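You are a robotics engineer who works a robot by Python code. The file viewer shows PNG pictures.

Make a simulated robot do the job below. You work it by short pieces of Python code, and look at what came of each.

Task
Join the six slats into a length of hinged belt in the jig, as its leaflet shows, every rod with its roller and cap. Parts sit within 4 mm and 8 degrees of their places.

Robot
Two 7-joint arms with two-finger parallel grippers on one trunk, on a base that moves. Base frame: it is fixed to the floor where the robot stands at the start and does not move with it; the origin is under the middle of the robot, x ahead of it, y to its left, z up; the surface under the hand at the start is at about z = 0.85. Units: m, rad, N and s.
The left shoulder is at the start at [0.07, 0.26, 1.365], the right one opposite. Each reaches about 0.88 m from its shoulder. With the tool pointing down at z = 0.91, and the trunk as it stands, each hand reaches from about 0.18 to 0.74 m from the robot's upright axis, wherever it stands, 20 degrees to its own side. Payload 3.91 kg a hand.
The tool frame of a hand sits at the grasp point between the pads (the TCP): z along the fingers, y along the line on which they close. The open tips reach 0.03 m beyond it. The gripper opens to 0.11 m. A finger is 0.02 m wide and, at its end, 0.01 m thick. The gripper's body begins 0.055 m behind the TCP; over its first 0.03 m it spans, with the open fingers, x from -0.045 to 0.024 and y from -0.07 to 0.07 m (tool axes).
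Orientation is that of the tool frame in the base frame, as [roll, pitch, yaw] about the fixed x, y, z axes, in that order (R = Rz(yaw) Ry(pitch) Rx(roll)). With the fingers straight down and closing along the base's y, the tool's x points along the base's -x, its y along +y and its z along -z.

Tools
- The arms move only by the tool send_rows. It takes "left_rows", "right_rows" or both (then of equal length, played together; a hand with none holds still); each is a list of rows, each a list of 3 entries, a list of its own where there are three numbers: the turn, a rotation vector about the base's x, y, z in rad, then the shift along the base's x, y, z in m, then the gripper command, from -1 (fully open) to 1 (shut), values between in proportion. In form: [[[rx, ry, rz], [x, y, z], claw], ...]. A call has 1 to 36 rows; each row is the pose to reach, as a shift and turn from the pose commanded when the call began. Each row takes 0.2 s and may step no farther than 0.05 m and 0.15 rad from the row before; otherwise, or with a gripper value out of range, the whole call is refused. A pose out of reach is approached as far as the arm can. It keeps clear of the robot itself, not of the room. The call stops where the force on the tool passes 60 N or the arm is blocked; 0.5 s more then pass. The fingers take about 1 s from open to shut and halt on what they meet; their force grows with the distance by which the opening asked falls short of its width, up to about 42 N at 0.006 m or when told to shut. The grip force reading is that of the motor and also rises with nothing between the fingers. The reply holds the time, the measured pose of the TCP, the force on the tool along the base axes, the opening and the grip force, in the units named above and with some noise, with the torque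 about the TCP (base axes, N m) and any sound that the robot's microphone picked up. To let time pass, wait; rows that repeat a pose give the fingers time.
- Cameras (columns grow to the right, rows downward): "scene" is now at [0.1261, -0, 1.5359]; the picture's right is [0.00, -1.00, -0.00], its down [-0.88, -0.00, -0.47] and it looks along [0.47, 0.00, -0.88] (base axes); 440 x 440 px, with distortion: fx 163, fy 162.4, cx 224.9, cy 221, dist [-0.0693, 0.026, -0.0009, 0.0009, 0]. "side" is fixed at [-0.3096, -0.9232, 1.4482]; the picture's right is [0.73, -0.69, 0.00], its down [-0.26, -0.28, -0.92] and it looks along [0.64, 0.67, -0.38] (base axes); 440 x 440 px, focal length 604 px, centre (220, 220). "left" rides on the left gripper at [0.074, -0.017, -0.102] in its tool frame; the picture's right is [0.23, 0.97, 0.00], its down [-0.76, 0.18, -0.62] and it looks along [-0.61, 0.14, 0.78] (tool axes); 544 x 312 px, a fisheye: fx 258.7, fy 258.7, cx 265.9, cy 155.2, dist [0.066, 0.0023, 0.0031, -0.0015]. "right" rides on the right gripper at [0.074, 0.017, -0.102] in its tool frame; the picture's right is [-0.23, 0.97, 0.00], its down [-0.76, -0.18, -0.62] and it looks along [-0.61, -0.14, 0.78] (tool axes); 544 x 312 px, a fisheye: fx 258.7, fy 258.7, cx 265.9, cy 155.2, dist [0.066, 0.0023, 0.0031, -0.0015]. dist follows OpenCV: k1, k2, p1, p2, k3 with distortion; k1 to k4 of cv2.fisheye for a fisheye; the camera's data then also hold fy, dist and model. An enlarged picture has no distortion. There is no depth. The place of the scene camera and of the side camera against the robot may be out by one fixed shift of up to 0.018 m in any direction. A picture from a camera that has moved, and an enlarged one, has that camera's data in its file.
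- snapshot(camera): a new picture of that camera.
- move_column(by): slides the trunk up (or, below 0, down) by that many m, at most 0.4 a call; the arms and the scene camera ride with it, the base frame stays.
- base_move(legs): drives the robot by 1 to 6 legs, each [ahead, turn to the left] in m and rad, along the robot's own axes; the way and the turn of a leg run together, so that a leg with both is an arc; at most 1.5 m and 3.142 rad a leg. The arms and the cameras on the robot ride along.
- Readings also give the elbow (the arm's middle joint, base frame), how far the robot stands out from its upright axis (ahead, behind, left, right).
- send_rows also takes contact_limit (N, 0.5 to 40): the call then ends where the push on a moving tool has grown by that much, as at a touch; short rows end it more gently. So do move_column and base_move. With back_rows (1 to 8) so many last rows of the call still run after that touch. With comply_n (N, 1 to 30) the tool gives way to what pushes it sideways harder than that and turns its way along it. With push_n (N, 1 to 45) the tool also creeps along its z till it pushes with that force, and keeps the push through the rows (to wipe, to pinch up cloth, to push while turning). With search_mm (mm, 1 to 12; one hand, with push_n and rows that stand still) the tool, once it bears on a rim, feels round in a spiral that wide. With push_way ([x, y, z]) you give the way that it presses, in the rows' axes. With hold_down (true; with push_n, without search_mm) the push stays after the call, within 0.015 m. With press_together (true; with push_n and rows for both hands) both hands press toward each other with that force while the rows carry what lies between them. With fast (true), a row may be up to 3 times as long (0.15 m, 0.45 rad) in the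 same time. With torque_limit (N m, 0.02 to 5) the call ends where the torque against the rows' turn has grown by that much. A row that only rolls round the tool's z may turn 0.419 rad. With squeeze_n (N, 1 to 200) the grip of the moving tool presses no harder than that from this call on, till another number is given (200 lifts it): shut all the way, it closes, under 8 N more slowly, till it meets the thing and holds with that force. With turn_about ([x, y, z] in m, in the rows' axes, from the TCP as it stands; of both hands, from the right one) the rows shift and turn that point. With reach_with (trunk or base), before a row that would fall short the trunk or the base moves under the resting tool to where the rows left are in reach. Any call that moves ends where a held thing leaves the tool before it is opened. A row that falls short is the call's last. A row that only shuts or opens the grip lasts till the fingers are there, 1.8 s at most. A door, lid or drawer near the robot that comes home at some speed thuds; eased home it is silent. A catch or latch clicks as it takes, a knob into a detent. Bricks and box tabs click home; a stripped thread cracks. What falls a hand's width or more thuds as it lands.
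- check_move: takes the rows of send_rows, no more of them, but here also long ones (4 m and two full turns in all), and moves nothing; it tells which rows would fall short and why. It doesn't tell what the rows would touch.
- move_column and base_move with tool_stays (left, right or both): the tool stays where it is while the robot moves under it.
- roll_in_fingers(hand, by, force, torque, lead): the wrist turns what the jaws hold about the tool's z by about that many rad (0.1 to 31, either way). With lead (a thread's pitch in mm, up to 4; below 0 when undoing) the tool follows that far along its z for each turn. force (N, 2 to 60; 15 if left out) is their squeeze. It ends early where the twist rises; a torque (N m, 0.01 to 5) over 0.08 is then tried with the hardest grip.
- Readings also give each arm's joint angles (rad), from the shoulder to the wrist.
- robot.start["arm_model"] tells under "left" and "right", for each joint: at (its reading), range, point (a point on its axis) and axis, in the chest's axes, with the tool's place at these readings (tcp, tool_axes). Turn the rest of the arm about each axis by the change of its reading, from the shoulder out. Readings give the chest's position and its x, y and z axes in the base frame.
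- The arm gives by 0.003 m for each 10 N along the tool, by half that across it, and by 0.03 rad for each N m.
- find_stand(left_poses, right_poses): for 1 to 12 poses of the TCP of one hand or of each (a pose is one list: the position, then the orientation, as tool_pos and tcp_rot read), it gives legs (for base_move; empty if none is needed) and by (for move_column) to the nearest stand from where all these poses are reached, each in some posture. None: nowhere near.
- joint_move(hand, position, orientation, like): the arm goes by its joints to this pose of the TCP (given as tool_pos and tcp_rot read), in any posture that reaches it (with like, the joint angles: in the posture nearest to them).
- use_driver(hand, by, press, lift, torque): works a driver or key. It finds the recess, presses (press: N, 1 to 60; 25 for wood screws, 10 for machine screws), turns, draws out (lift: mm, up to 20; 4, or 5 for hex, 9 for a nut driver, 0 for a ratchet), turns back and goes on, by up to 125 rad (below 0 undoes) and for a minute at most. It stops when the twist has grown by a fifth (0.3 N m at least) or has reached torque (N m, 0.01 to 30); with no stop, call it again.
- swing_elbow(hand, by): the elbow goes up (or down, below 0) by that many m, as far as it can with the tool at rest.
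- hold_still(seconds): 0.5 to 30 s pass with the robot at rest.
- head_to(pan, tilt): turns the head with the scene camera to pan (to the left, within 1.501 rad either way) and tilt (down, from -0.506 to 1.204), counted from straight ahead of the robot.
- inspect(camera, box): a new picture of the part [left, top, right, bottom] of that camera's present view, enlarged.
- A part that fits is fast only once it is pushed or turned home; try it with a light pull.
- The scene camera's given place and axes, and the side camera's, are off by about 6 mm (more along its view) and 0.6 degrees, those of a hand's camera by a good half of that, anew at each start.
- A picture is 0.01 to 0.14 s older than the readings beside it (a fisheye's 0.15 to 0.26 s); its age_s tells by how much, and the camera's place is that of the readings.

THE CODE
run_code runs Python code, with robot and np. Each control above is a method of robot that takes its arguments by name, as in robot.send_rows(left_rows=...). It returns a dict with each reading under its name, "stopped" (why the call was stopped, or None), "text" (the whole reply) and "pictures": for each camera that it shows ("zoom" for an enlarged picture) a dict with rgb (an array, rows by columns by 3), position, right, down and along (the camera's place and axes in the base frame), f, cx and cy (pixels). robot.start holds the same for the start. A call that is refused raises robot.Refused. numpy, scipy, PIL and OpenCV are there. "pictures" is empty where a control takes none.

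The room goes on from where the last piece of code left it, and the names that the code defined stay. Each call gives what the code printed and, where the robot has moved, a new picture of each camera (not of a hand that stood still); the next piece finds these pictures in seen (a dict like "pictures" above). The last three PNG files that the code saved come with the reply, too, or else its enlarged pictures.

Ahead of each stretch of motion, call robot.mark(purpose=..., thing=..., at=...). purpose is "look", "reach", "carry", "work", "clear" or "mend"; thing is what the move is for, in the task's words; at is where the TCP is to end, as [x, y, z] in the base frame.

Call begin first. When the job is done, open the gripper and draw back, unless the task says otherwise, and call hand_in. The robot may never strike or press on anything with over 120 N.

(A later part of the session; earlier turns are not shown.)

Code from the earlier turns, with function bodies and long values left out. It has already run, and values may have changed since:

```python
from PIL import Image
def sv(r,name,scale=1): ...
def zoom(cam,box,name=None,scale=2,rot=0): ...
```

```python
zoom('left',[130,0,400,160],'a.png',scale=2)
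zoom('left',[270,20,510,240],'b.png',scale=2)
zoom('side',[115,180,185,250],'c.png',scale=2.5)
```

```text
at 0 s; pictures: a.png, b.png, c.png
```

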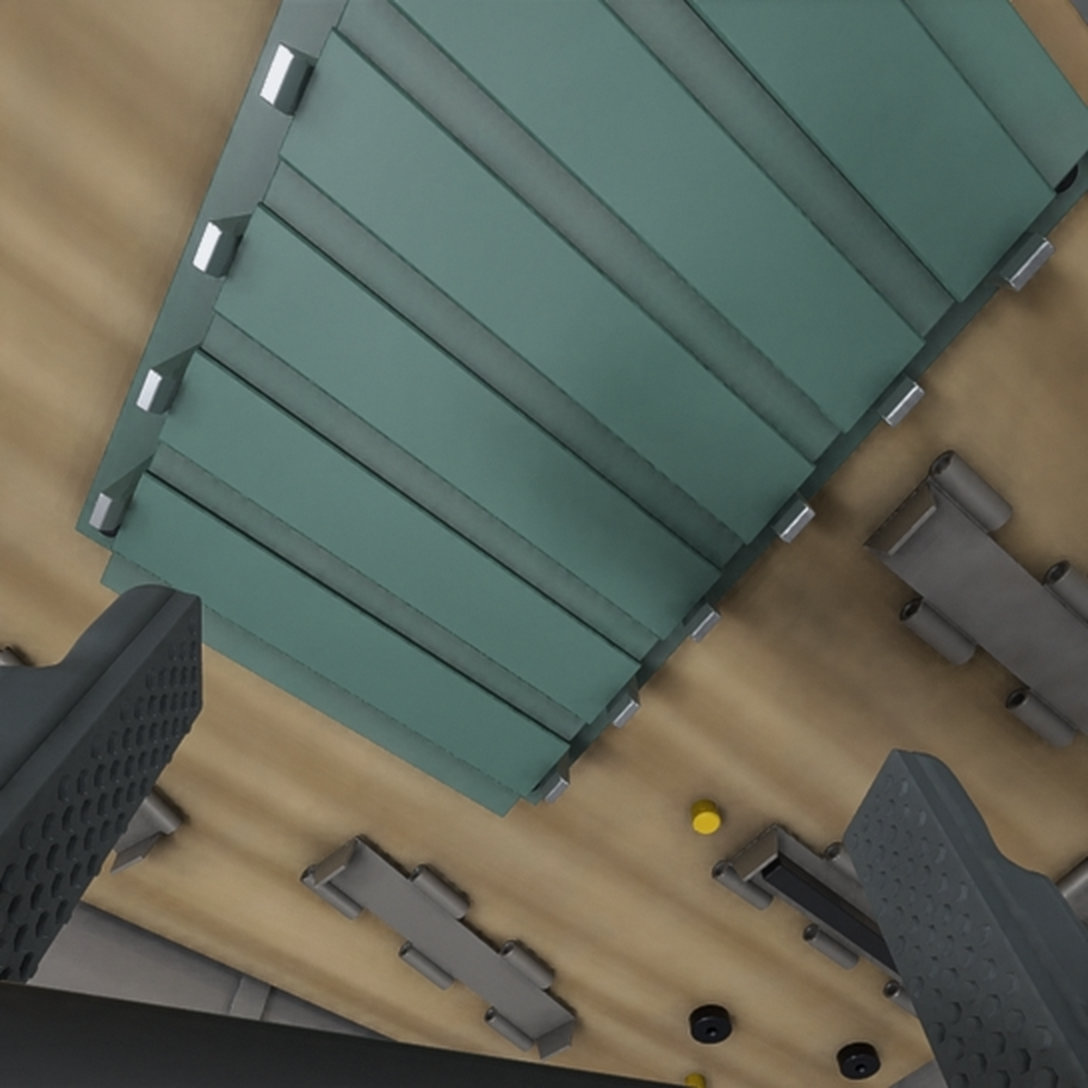

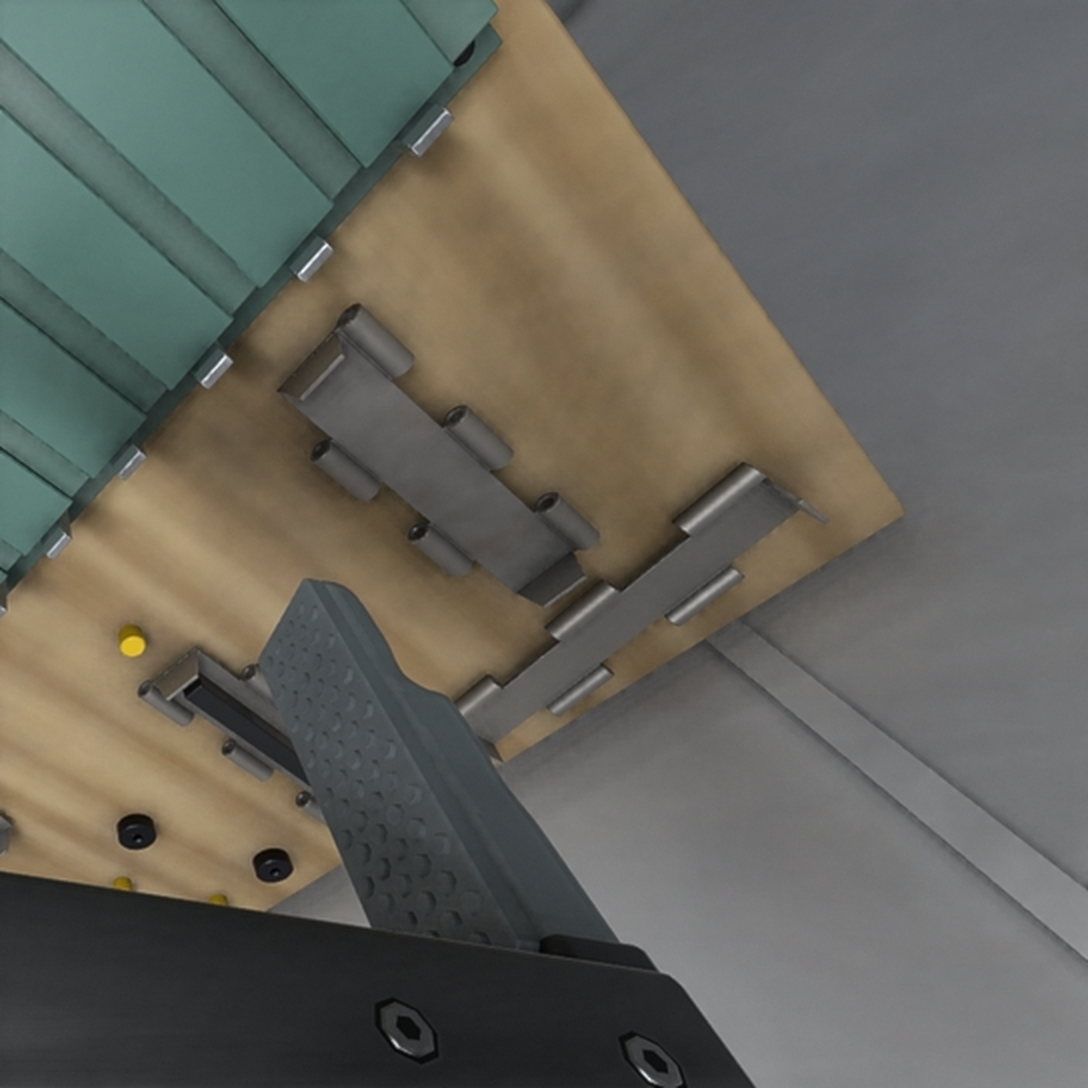

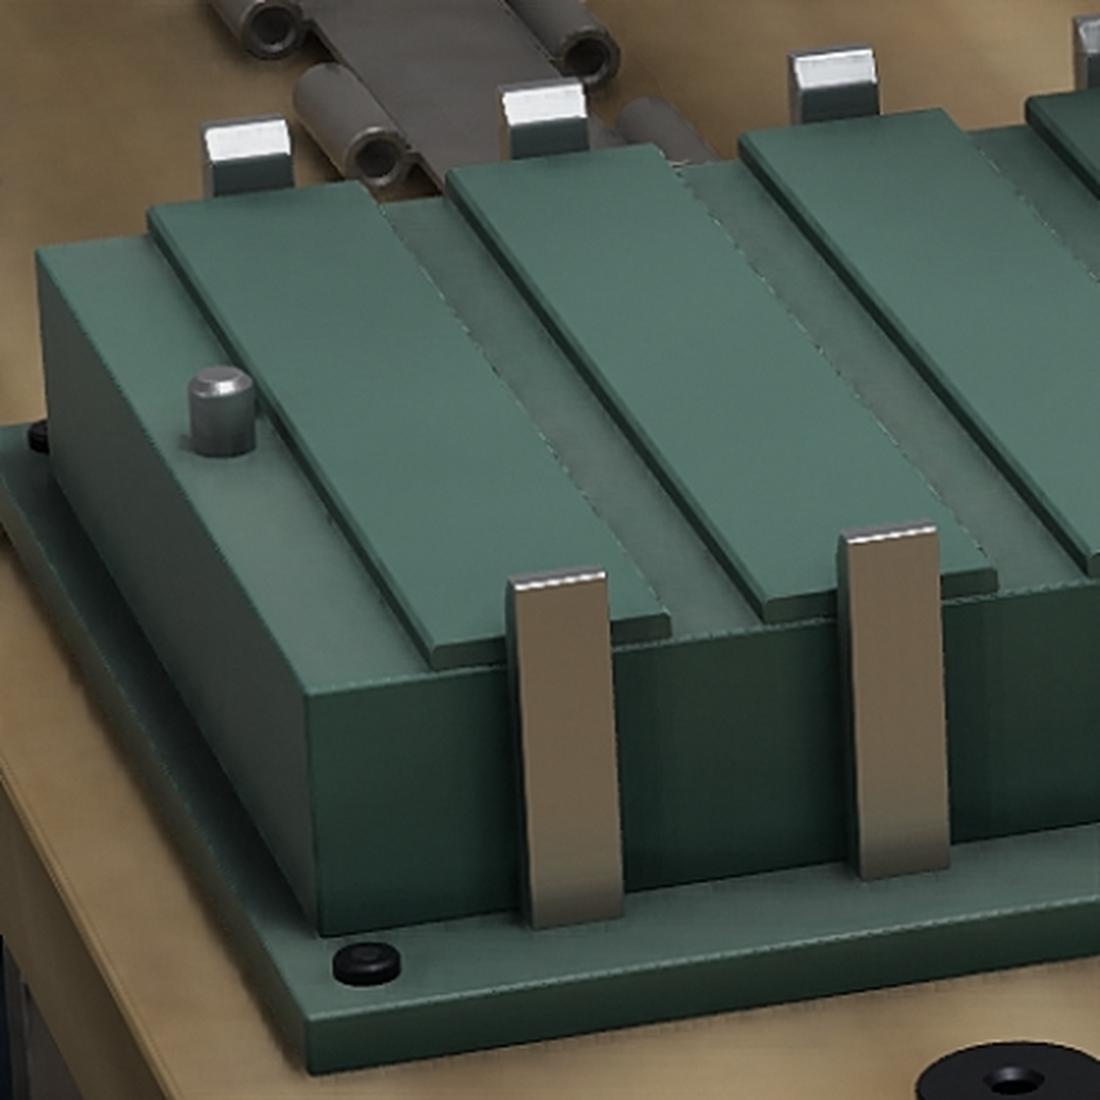

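```python
import cv2
from scipy.spatial.transform import Rotation as Rot
np.set_printoptions(precision=4,suppress=True,linewidth=150)
Z={}
def zoom(cam,box,name,scale=None,rot=0,size=1100):
    r=robot.inspect(camera=cam,box=[int(round(b)) for b in box]); p=dict(r['pictures']['zoom'])
    im=Image.fromarray(p['rgb'])
    if scale is None: scale=size/max(im.size)
    im=im.resize((int(round(im.width*scale)),int(round(im.height*scale))),Image.LANCZOS); im.save(name+'.png')
    p['s']=scale; p['cam']=cam; Z[name]=p
    return p
def ray(n,u,v):
    p=Z[n] if isinstance(n,str) else n
    s=p.get('s',1)
    x=(u/s-p['cx'])/p['f']; y=(v/s-p['cy'])/p.get('fy',p['f'])
    d=p['along']+x*p['right']+y*p['down']
    return np.array(p['position'],float),d/np.linalg.norm(d)
def onz(n,u,v,z):
    o,d=ray(n,u,v); return o+d*(z-o[2])/d[2]
def tri(*obs):
    A=np.zeros((3,3));b=np.zeros(3);rs=[]
    for n,u,v in obs:
        o,d=ray(n,u,v); M=np.eye(3)-np.outer(d,d); A+=M; b+=M@o; rs.append((o,M))
    P=np.linalg.solve(A,b)
    return P,[round(float(np.linalg.norm(M@(P-o)))*1000,1) for o,M in rs]
def proj(n,P):
    p=Z[n] if isinstance(n,str) else n
    s=p.get('s',1); q=np.asarray(P,float)-p['position']
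    z=q@p['along']
    return np.stack([(q@p['right']/z*p['f']+p['cx'])*s,(q@p['down']/z*p.get('fy',p['f'])+p['cy'])*s],-1)
zoom('scene',[145,160,232,247],'sj')
zoom('side',[110,130,275,295],'dj')
zoom('left',[130,0,400,160],'lj')
for k in Z: print(k,{a:b for a,b in Z[k].items() if a!='rgb'})
```

```text
sj {'position': array([ 0.1261, -0.    ,  1.5359]), 'right': array([ 0.0017, -1.    , -0.0001]), 'down': array([-0.8815, -0.0015, -0.4722]), 'along': array([ 0.4722,  0.0009, -0.8815]), 'f': 803.5, 'cx': 404.1, 'cy': 308.7, 'age_s': 0.1, 's': 2.5, 'cam': 'scene'}
dj {'position': array([-0.3096, -0.9232,  1.4482]), 'right': array([ 0.7267, -0.687 ,  0.    ]), 'down': array([-0.262 , -0.2771, -0.9244]), 'along': array([ 0.6351,  0.6718, -0.3814]), 'f': 1611.9, 'cx': 293.3, 'cy': 240.0, 'age_s': 0.122, 's': 2.5, 'cam': 'side'}
lj {'position': array([0.5333, 0.1554, 1.2516]), 'right': array([-0.2272,  0.9738,  0.0003]), 'down': array([0.7629, 0.1779, 0.6216]), 'along': array([ 0.6052,  0.1415, -0.7834]), 'f': 432.1, 'cx': 273.9, 'cy': 424.0, 'age_s': 0.248, 's': 2.0220588235294117, 'cam': 'left'}
at 0 s; pictures: sj.png, dj.png, lj.png
```

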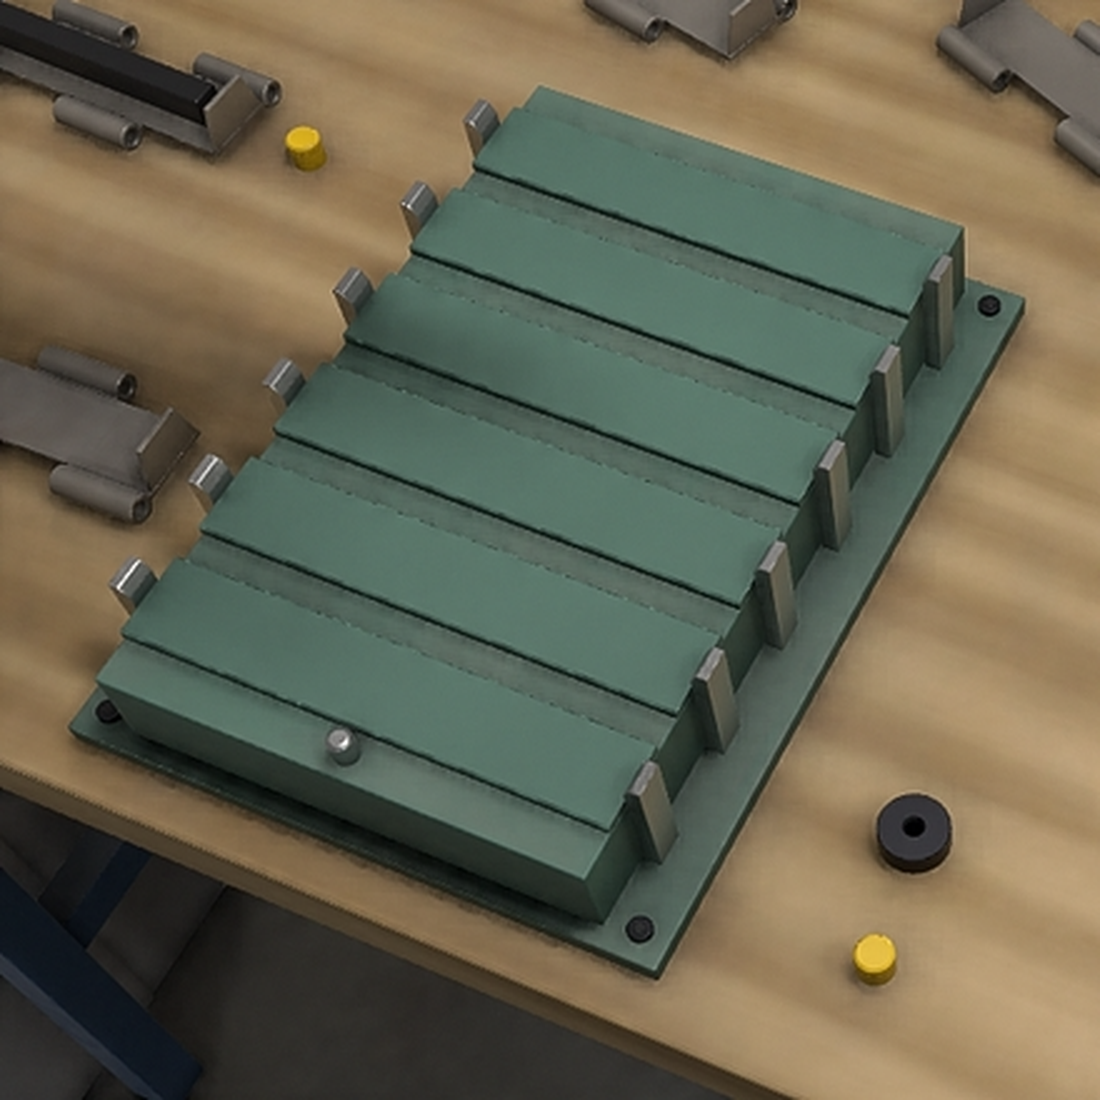

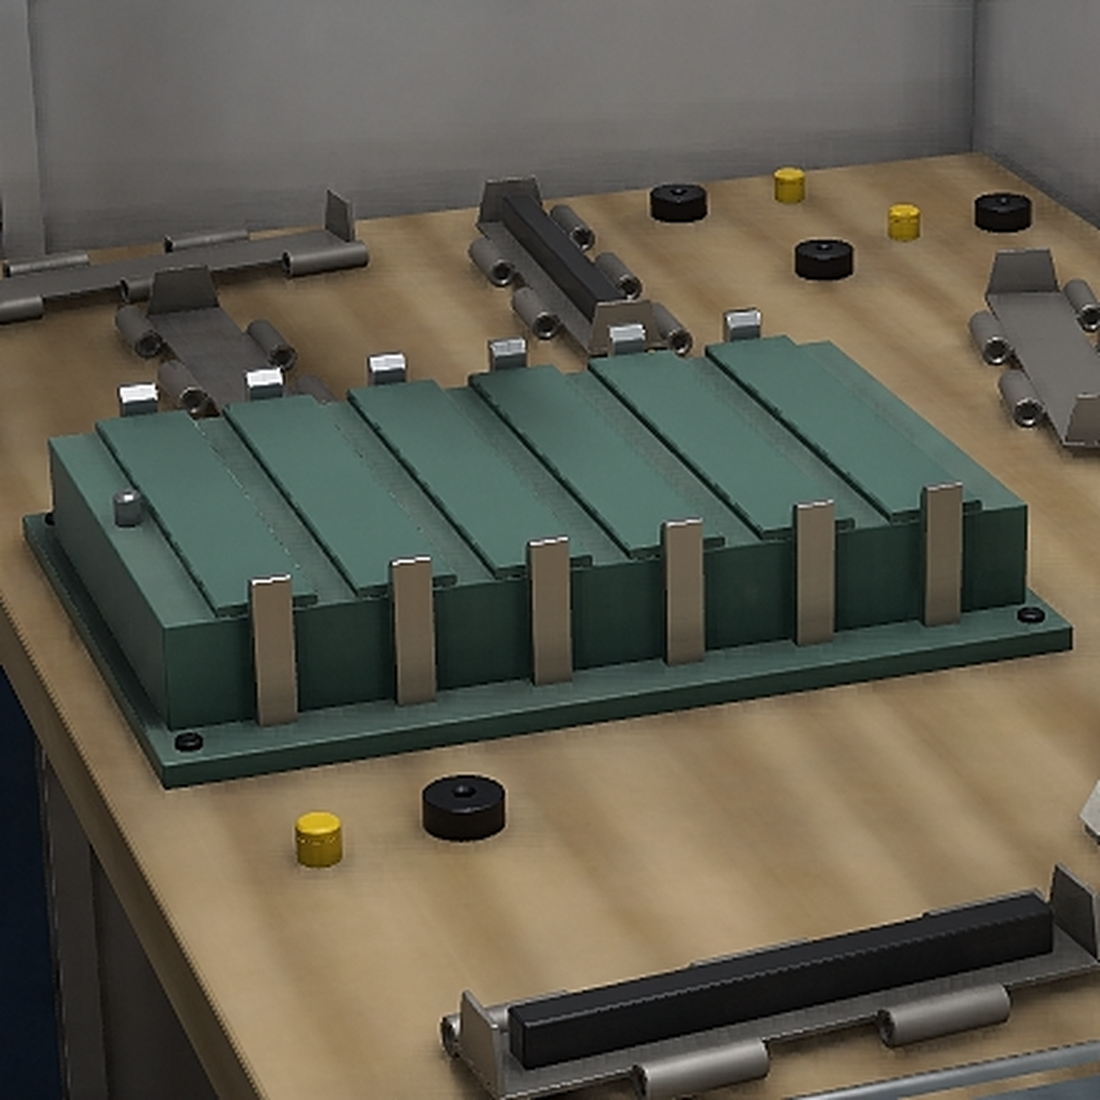

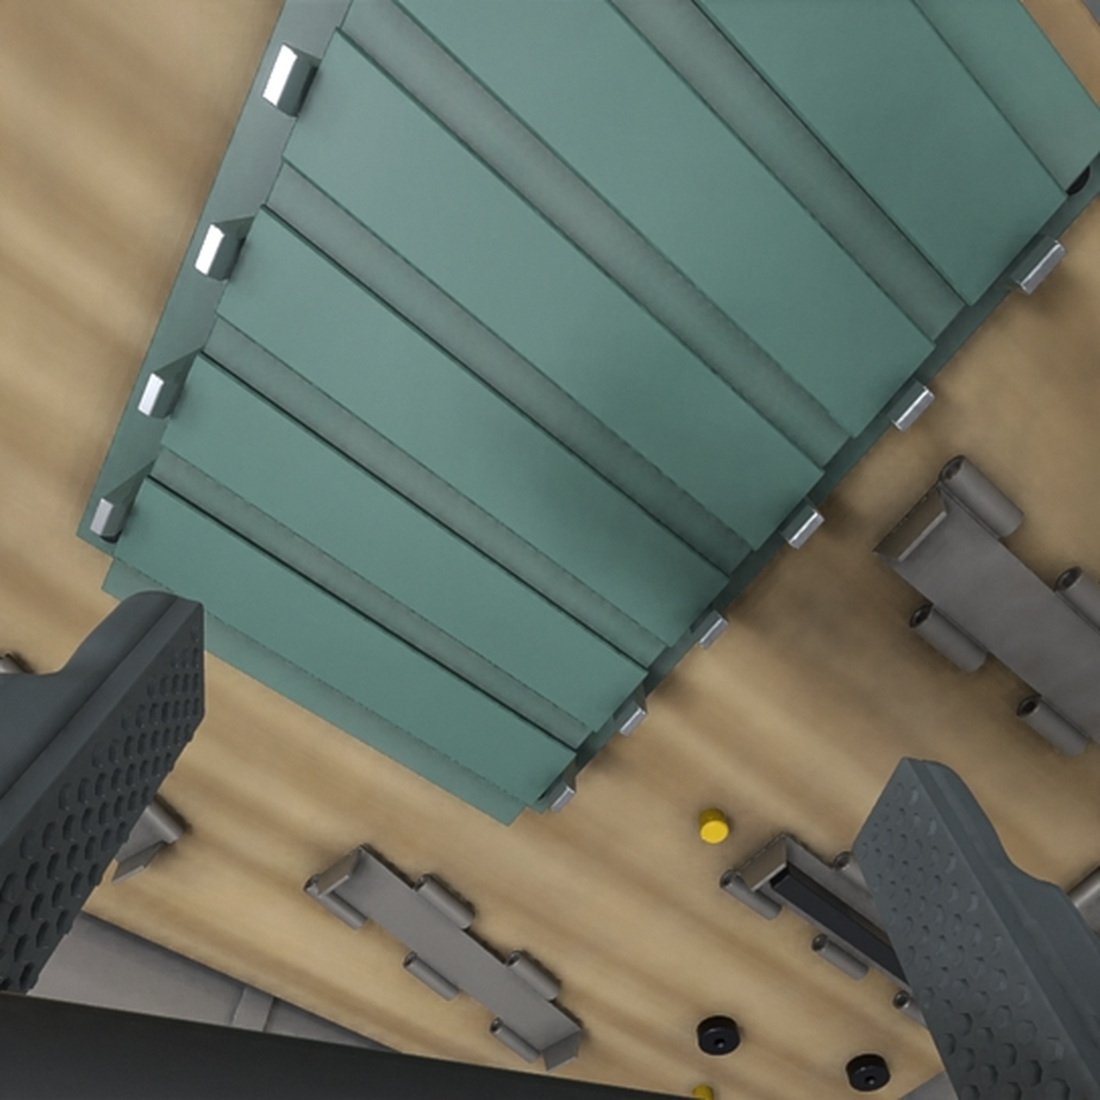

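```python
pts={'NL':[('sj',97,683),('dj',49,439)],'NR':[('sj',585,879),('dj',164,629)],
'FR':[('sj',964,227),('dj',1026,505),('lj',103,590)],'FL':[('sj',540,86),('dj',829,341),('lj',510,826)],
'bNR':[('sj',659,973),('dj',164,768)],'bFR':[('sj',1025,299),('dj',1071,626),('lj',77,535)],
'roller':[('sj',913,826),('dj',464,792)],'cap':[('sj',875,953),('dj',319,823)],'cap2':[('sj',303,141),('lj',713,830)],'pin':[('sj',340,740),('dj',126,494)]}
R={}
for k,o in pts.items():
    R[k]=tri(*o)[0]; print(k,*tri(*o))
    if len(o)==3:
        print('   ',tri(o[0],o[1]),tri(o[0],o[2]),tri(o[1],o[2]))
for a,b in [('NL','NR'),('FL','FR'),('NR','FR'),('NL','FL')]:
    d=R[b]-R[a]; print(a,b,np.linalg.norm(d),np.degrees(np.arctan2(d[1],d[0])))
print(robot.start['arm_model'])
```

```text
NL [0.504  0.3313 0.9073] [5.0, 5.0]
NR [0.425  0.1458 0.9069] [4.3, 4.3]
FR [0.7109 0.0123 0.9145] [7.8, 8.7, 7.7]
    (array([0.7253, 0.0186, 0.9074]), [4.7, 4.7]) (array([0.6929, 0.0197, 0.9347]), [0.6, 0.6]) (array([0.7093, 0.0068, 0.9141]), [6.8, 6.8])
FL [0.7903 0.1948 0.9138] [8.2, 8.3, 8.5]
    (array([0.8068, 0.2048, 0.9069]), [4.4, 4.4]) (array([0.7466, 0.1878, 0.9586]), [1.4, 1.4]) (array([0.7869, 0.1884, 0.9149]), [6.9, 6.9])
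bNR [0.4068 0.1247 0.867 ] [4.6, 4.6]
bFR [ 0.7082 -0.0133  0.8748] [8.2, 9.3, 7.9]
    (array([ 0.7227, -0.0074,  0.867 ]), [5.3, 5.3]) (array([ 0.6909, -0.0049,  0.8955]), [0.2, 0.2]) (array([ 0.7065, -0.0191,  0.8748]), [7.1, 7.1])
roller [0.4653 0.0347 0.8691] [4.9, 4.9]
cap [0.4133 0.0471 0.8707] [4.8, 4.8]
cap2 [0.7568 0.2916 0.9182] [5.9, 5.9]
pin [0.473  0.2345 0.9195] [4.4, 4.4]
NL NR 0.20158961206547443 -113.05950123280925
FL FR 0.19898936528539388 -113.51968094257383
NR FR 0.3156319001339881 -25.035441564452224
NL FL 0.31730486720548207 -25.496170877355564
{'left': {'at': [1.77238, 0.2796, -1.80327, 1.27444, -1.45997, 0.23719, 2.55621], 'range': [[-1.15192, 2.96706], [-0.40143, 2.56563], [-2.56563, 2.56563], [0.03491, 2.51327], [-1.46608, 1.46608], [-2.00713, 2.00713], [-3.00197, 3.00197]], 'point': [[0.0697, 0.1879, 0.0001], [0.0697, 0.2602, 0.0001], [0.1766, 0.2916, 0.0219], [0.4356, 0.3357, 0.0676], [0.5932, 0.1635, 0.0498], [0.6083, 0.1735, -0.0256], [0.6083, 0.1735, -0.0806]], 'axis': [[0.0, -1.0, 0.0001], [-0.2004, 0.0001, 0.9797], [-0.9417, -0.2761, -0.1925], [0.1327, 0.2213, -0.9661], [-0.8103, -0.5371, -0.2343], [-0.5526, 0.8334, 0.0006], [0.0009, -0.0001, 1.0]], 'slides': [False, False, False, False, False, False, False], 'tcp': [0.6082, 0.1736, -0.2156], 'tool_axes': [[-1.0, -0.0001, 0.0009], [-0.0001, 1.0, 0.0001], [-0.0009, 0.0001, -1.0]]}, 'right': {'at': [1.89647, 0.65939, -1.83207, 1.78442, -1.45997, 0.23806, 2.67611], 'range': [[-1.15192, 2.96706], [-0.40143, 2.56563], [-2.56563, 2.56563], [0.03491, 2.51327], [-1.46608, 1.46608], [-2.00713, 2.00713], [-3.00197, 3.00197]], 'point': [[0.0697, -0.1877, 0.0001], [0.0697, -0.2601, 0.0001], [0.1547, -0.3296, 0.0288], [0.373, -0.4682, 0.0942], [0.509, -0.2785, 0.0765], [0.5253, -0.2867, 0.0011], [0.5253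, -0.2867, -0.0539]], 'axis': [[0.0, -1.0, 0.0001], [0.3201, -0.0001, -0.9474], [0.7487, -0.6127, 0.2531], [-0.1593, 0.2042, 0.9659], [0.8681, -0.4369, 0.2356], [0.4496, 0.8932, -0.0002], [-0.0003, 0.0, -1.0]], 'slides': [False, False, False, False, False, False, False], 'tcp': [0.5253, -0.2867, -0.1889], 'tool_axes': [[-1.0, 0.0009, 0.0003], [0.0009, 1.0, 0.0], [-0.0003, 0.0, -1.0]]}}
at 0 s; pictures: none, as the robot has not moved
```

```python
r=robot.snapshot(camera='left'); print(r.keys(), r['text'])
zoom('side',[160,70,230,140],'dfl')
zoom('side',[280,85,365,170],'dfr')
zoom('scene',[143,112,213,182],'sfl')
```

```text
dict_keys(['stopped', 'text', 'taken', 'pictures']) taken
at 0 s; pictures: dfl.png, dfr.png, sfl.png
```

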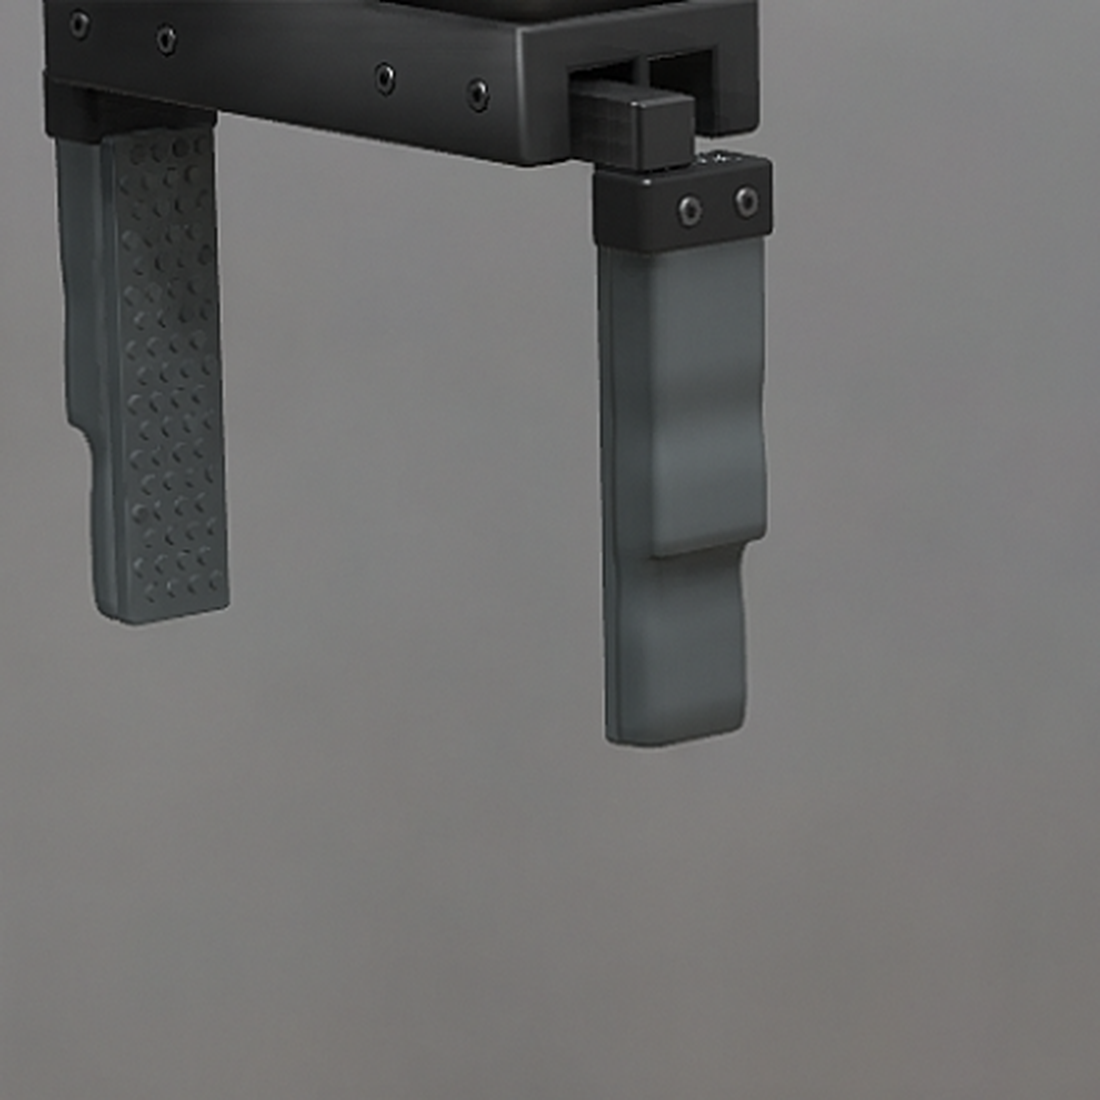

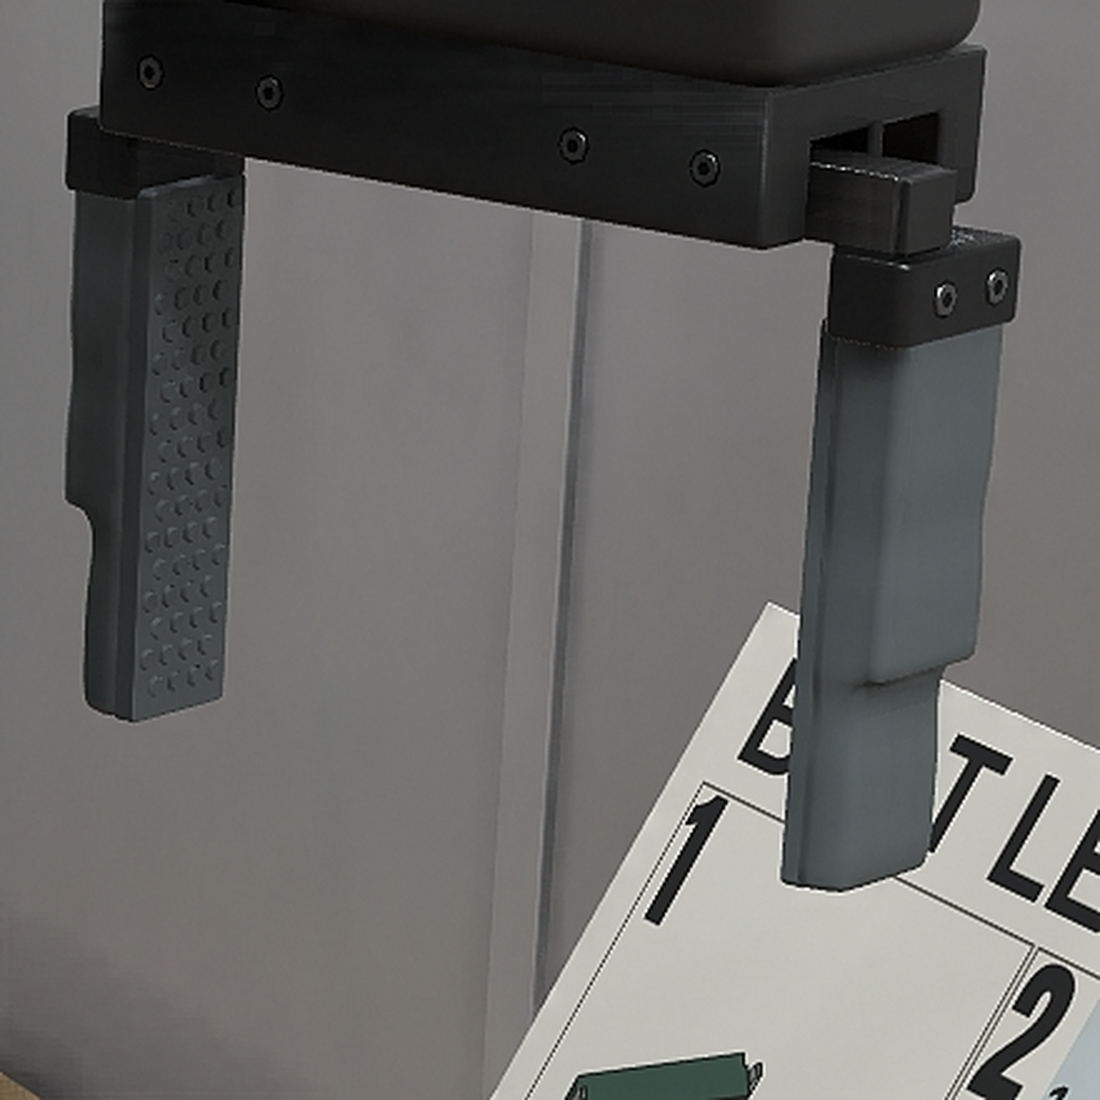

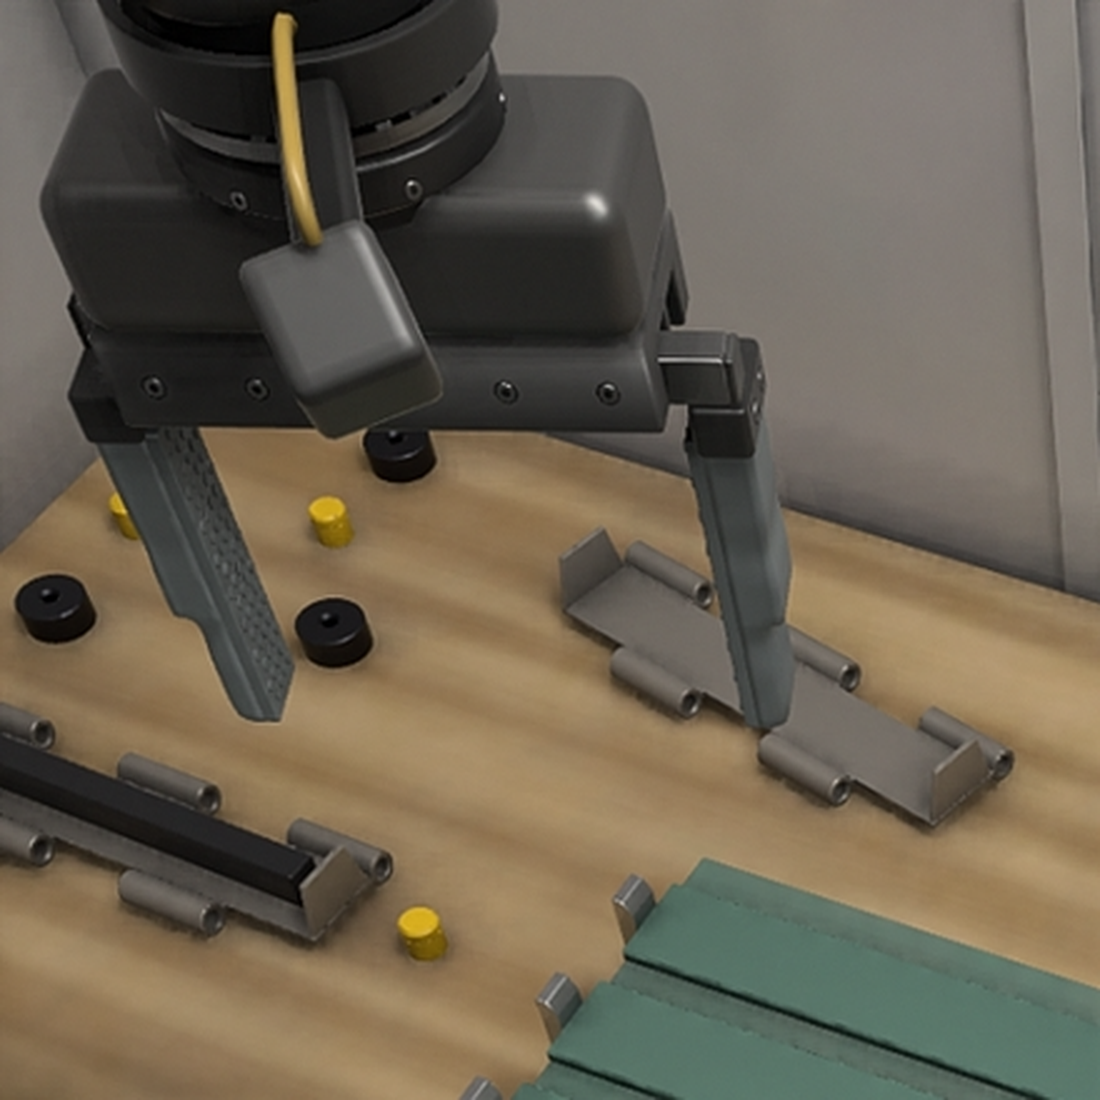

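```python
zoom('scene',[278,118,348,188],'sfr')
zoom('left',[100,50,420,240],'lf')
zoom('right',[110,50,430,240],'rf')
```

```text
at 0 s; pictures: sfr.png, lf.png, rf.png
```

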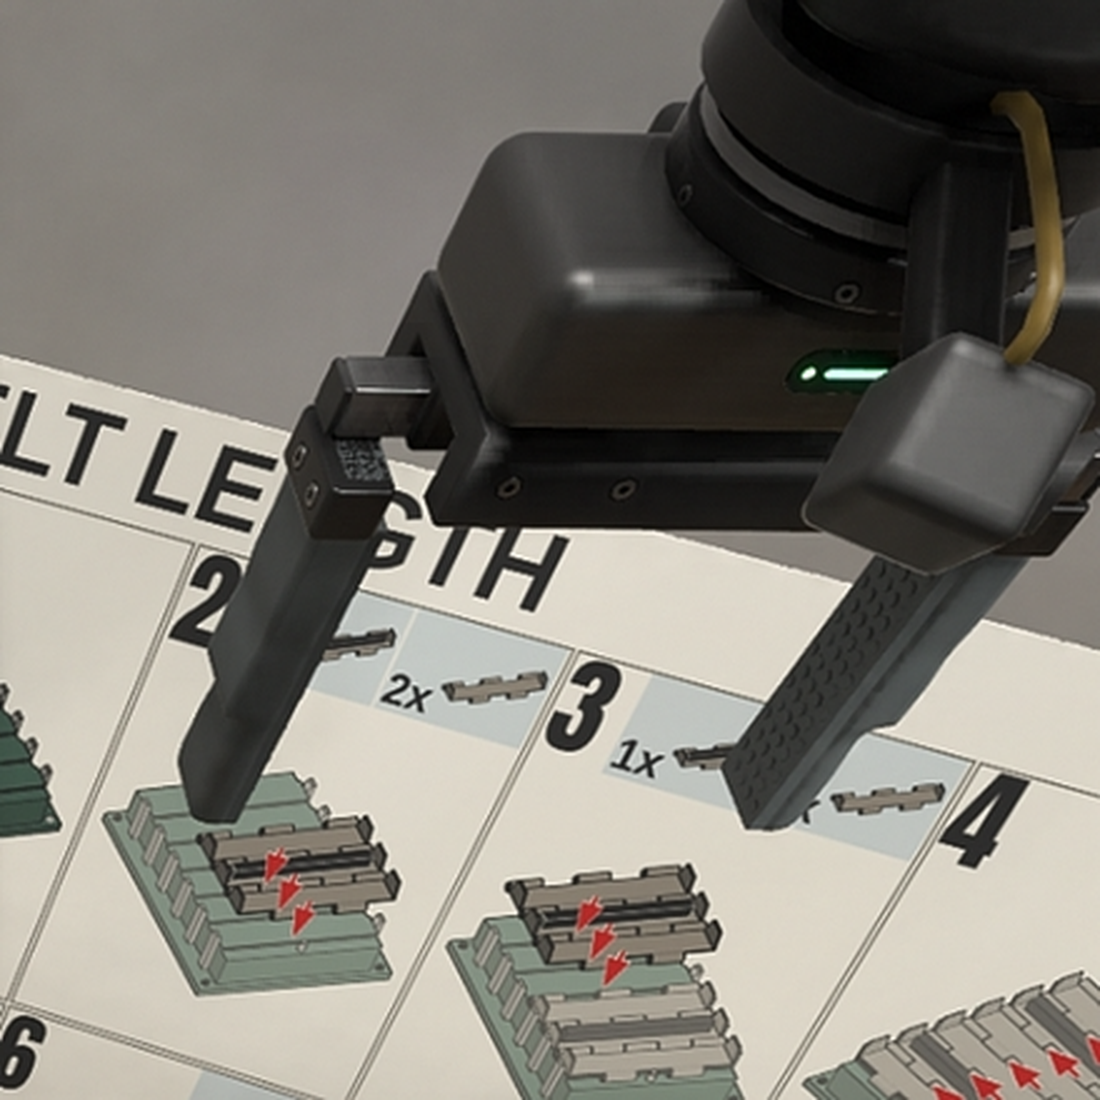

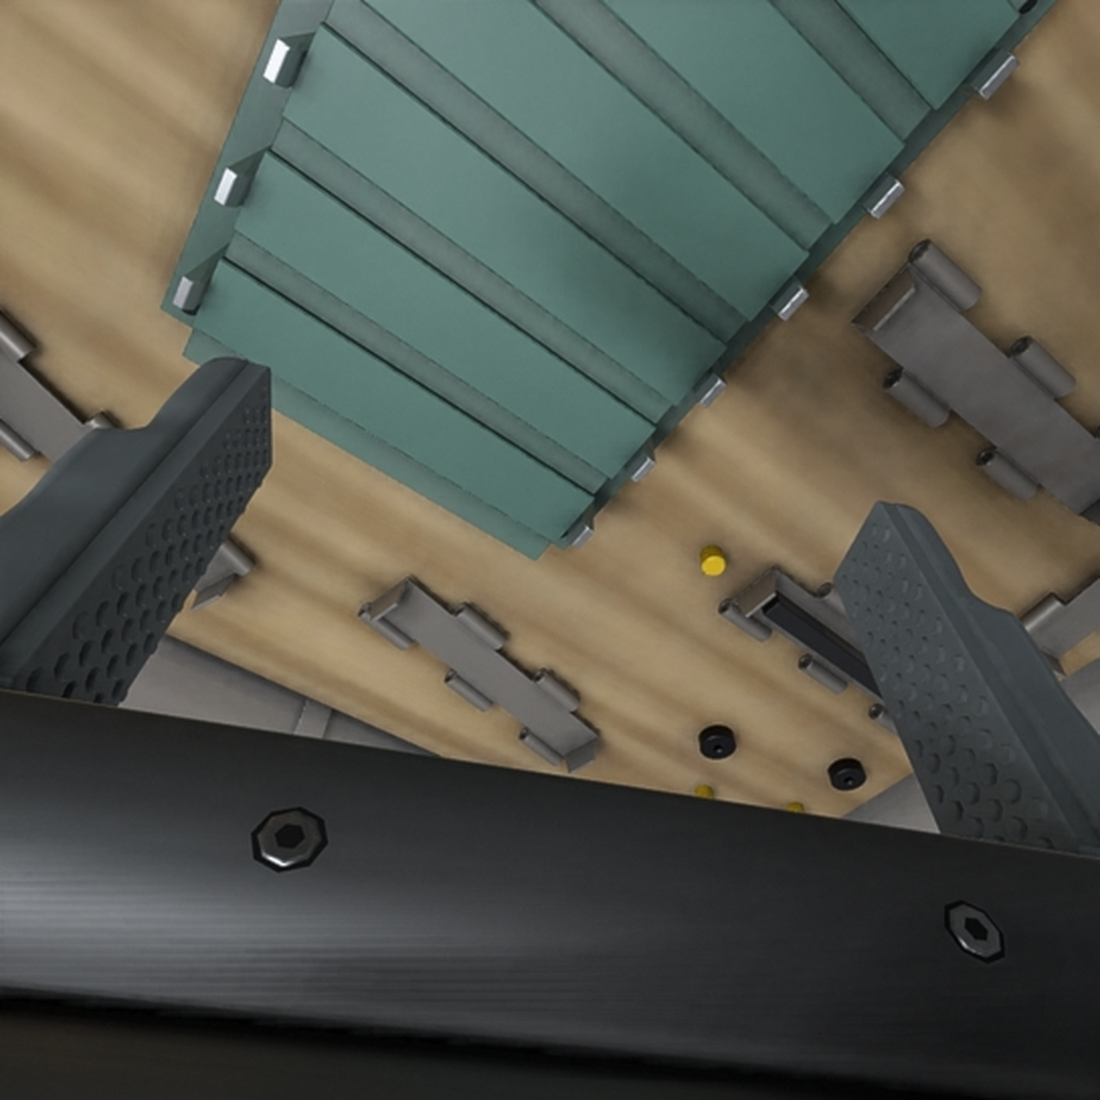

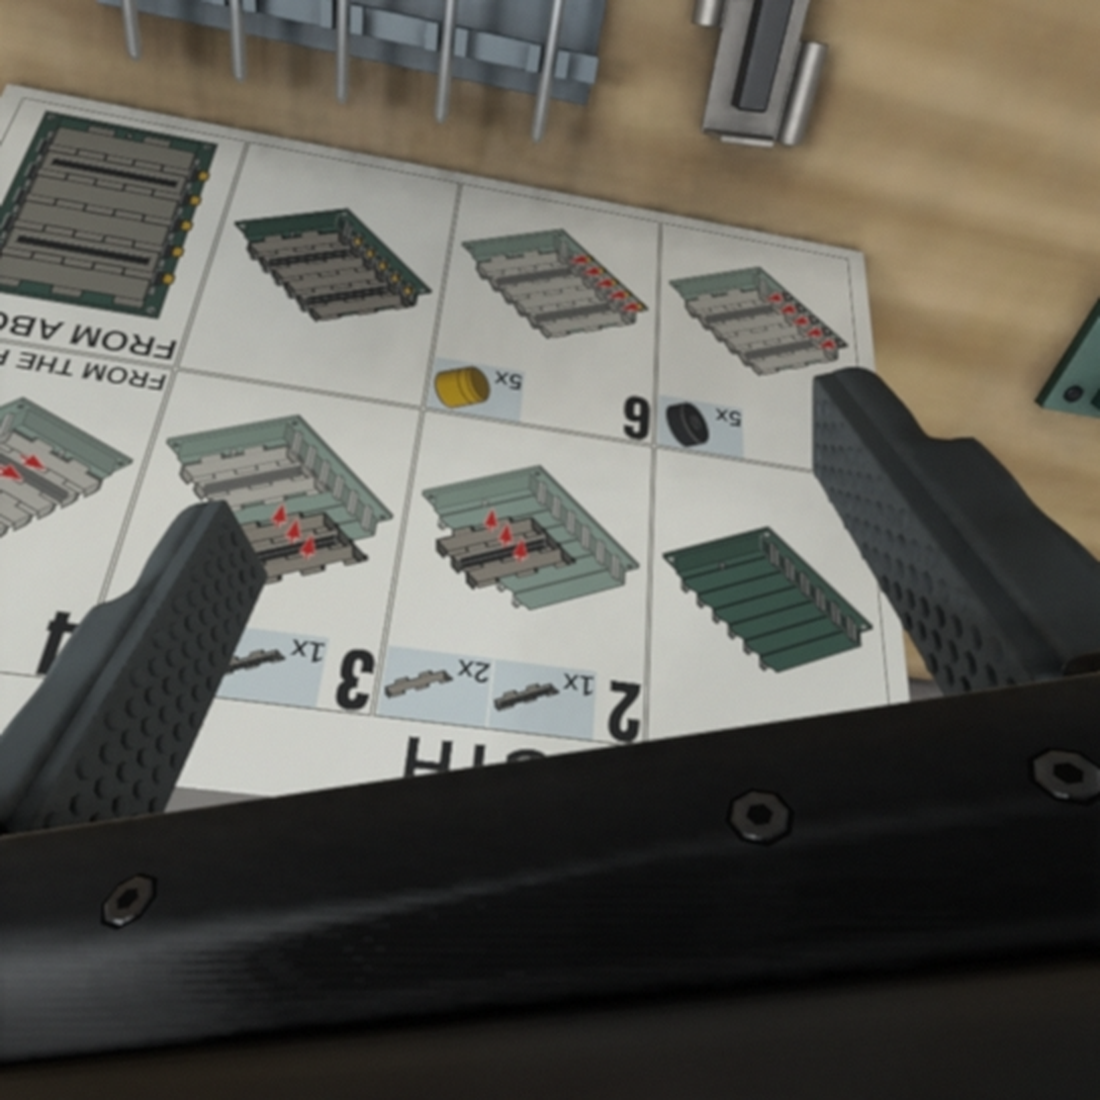

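```python
zoom('scene',[235,190,330,285],'sr')
zoom('side',[170,215,410,395],'dr')
zoom('right',[90,0,420,150],'rr')
```

```text
at 0 s; pictures: sr.png, dr.png, rr.png
```

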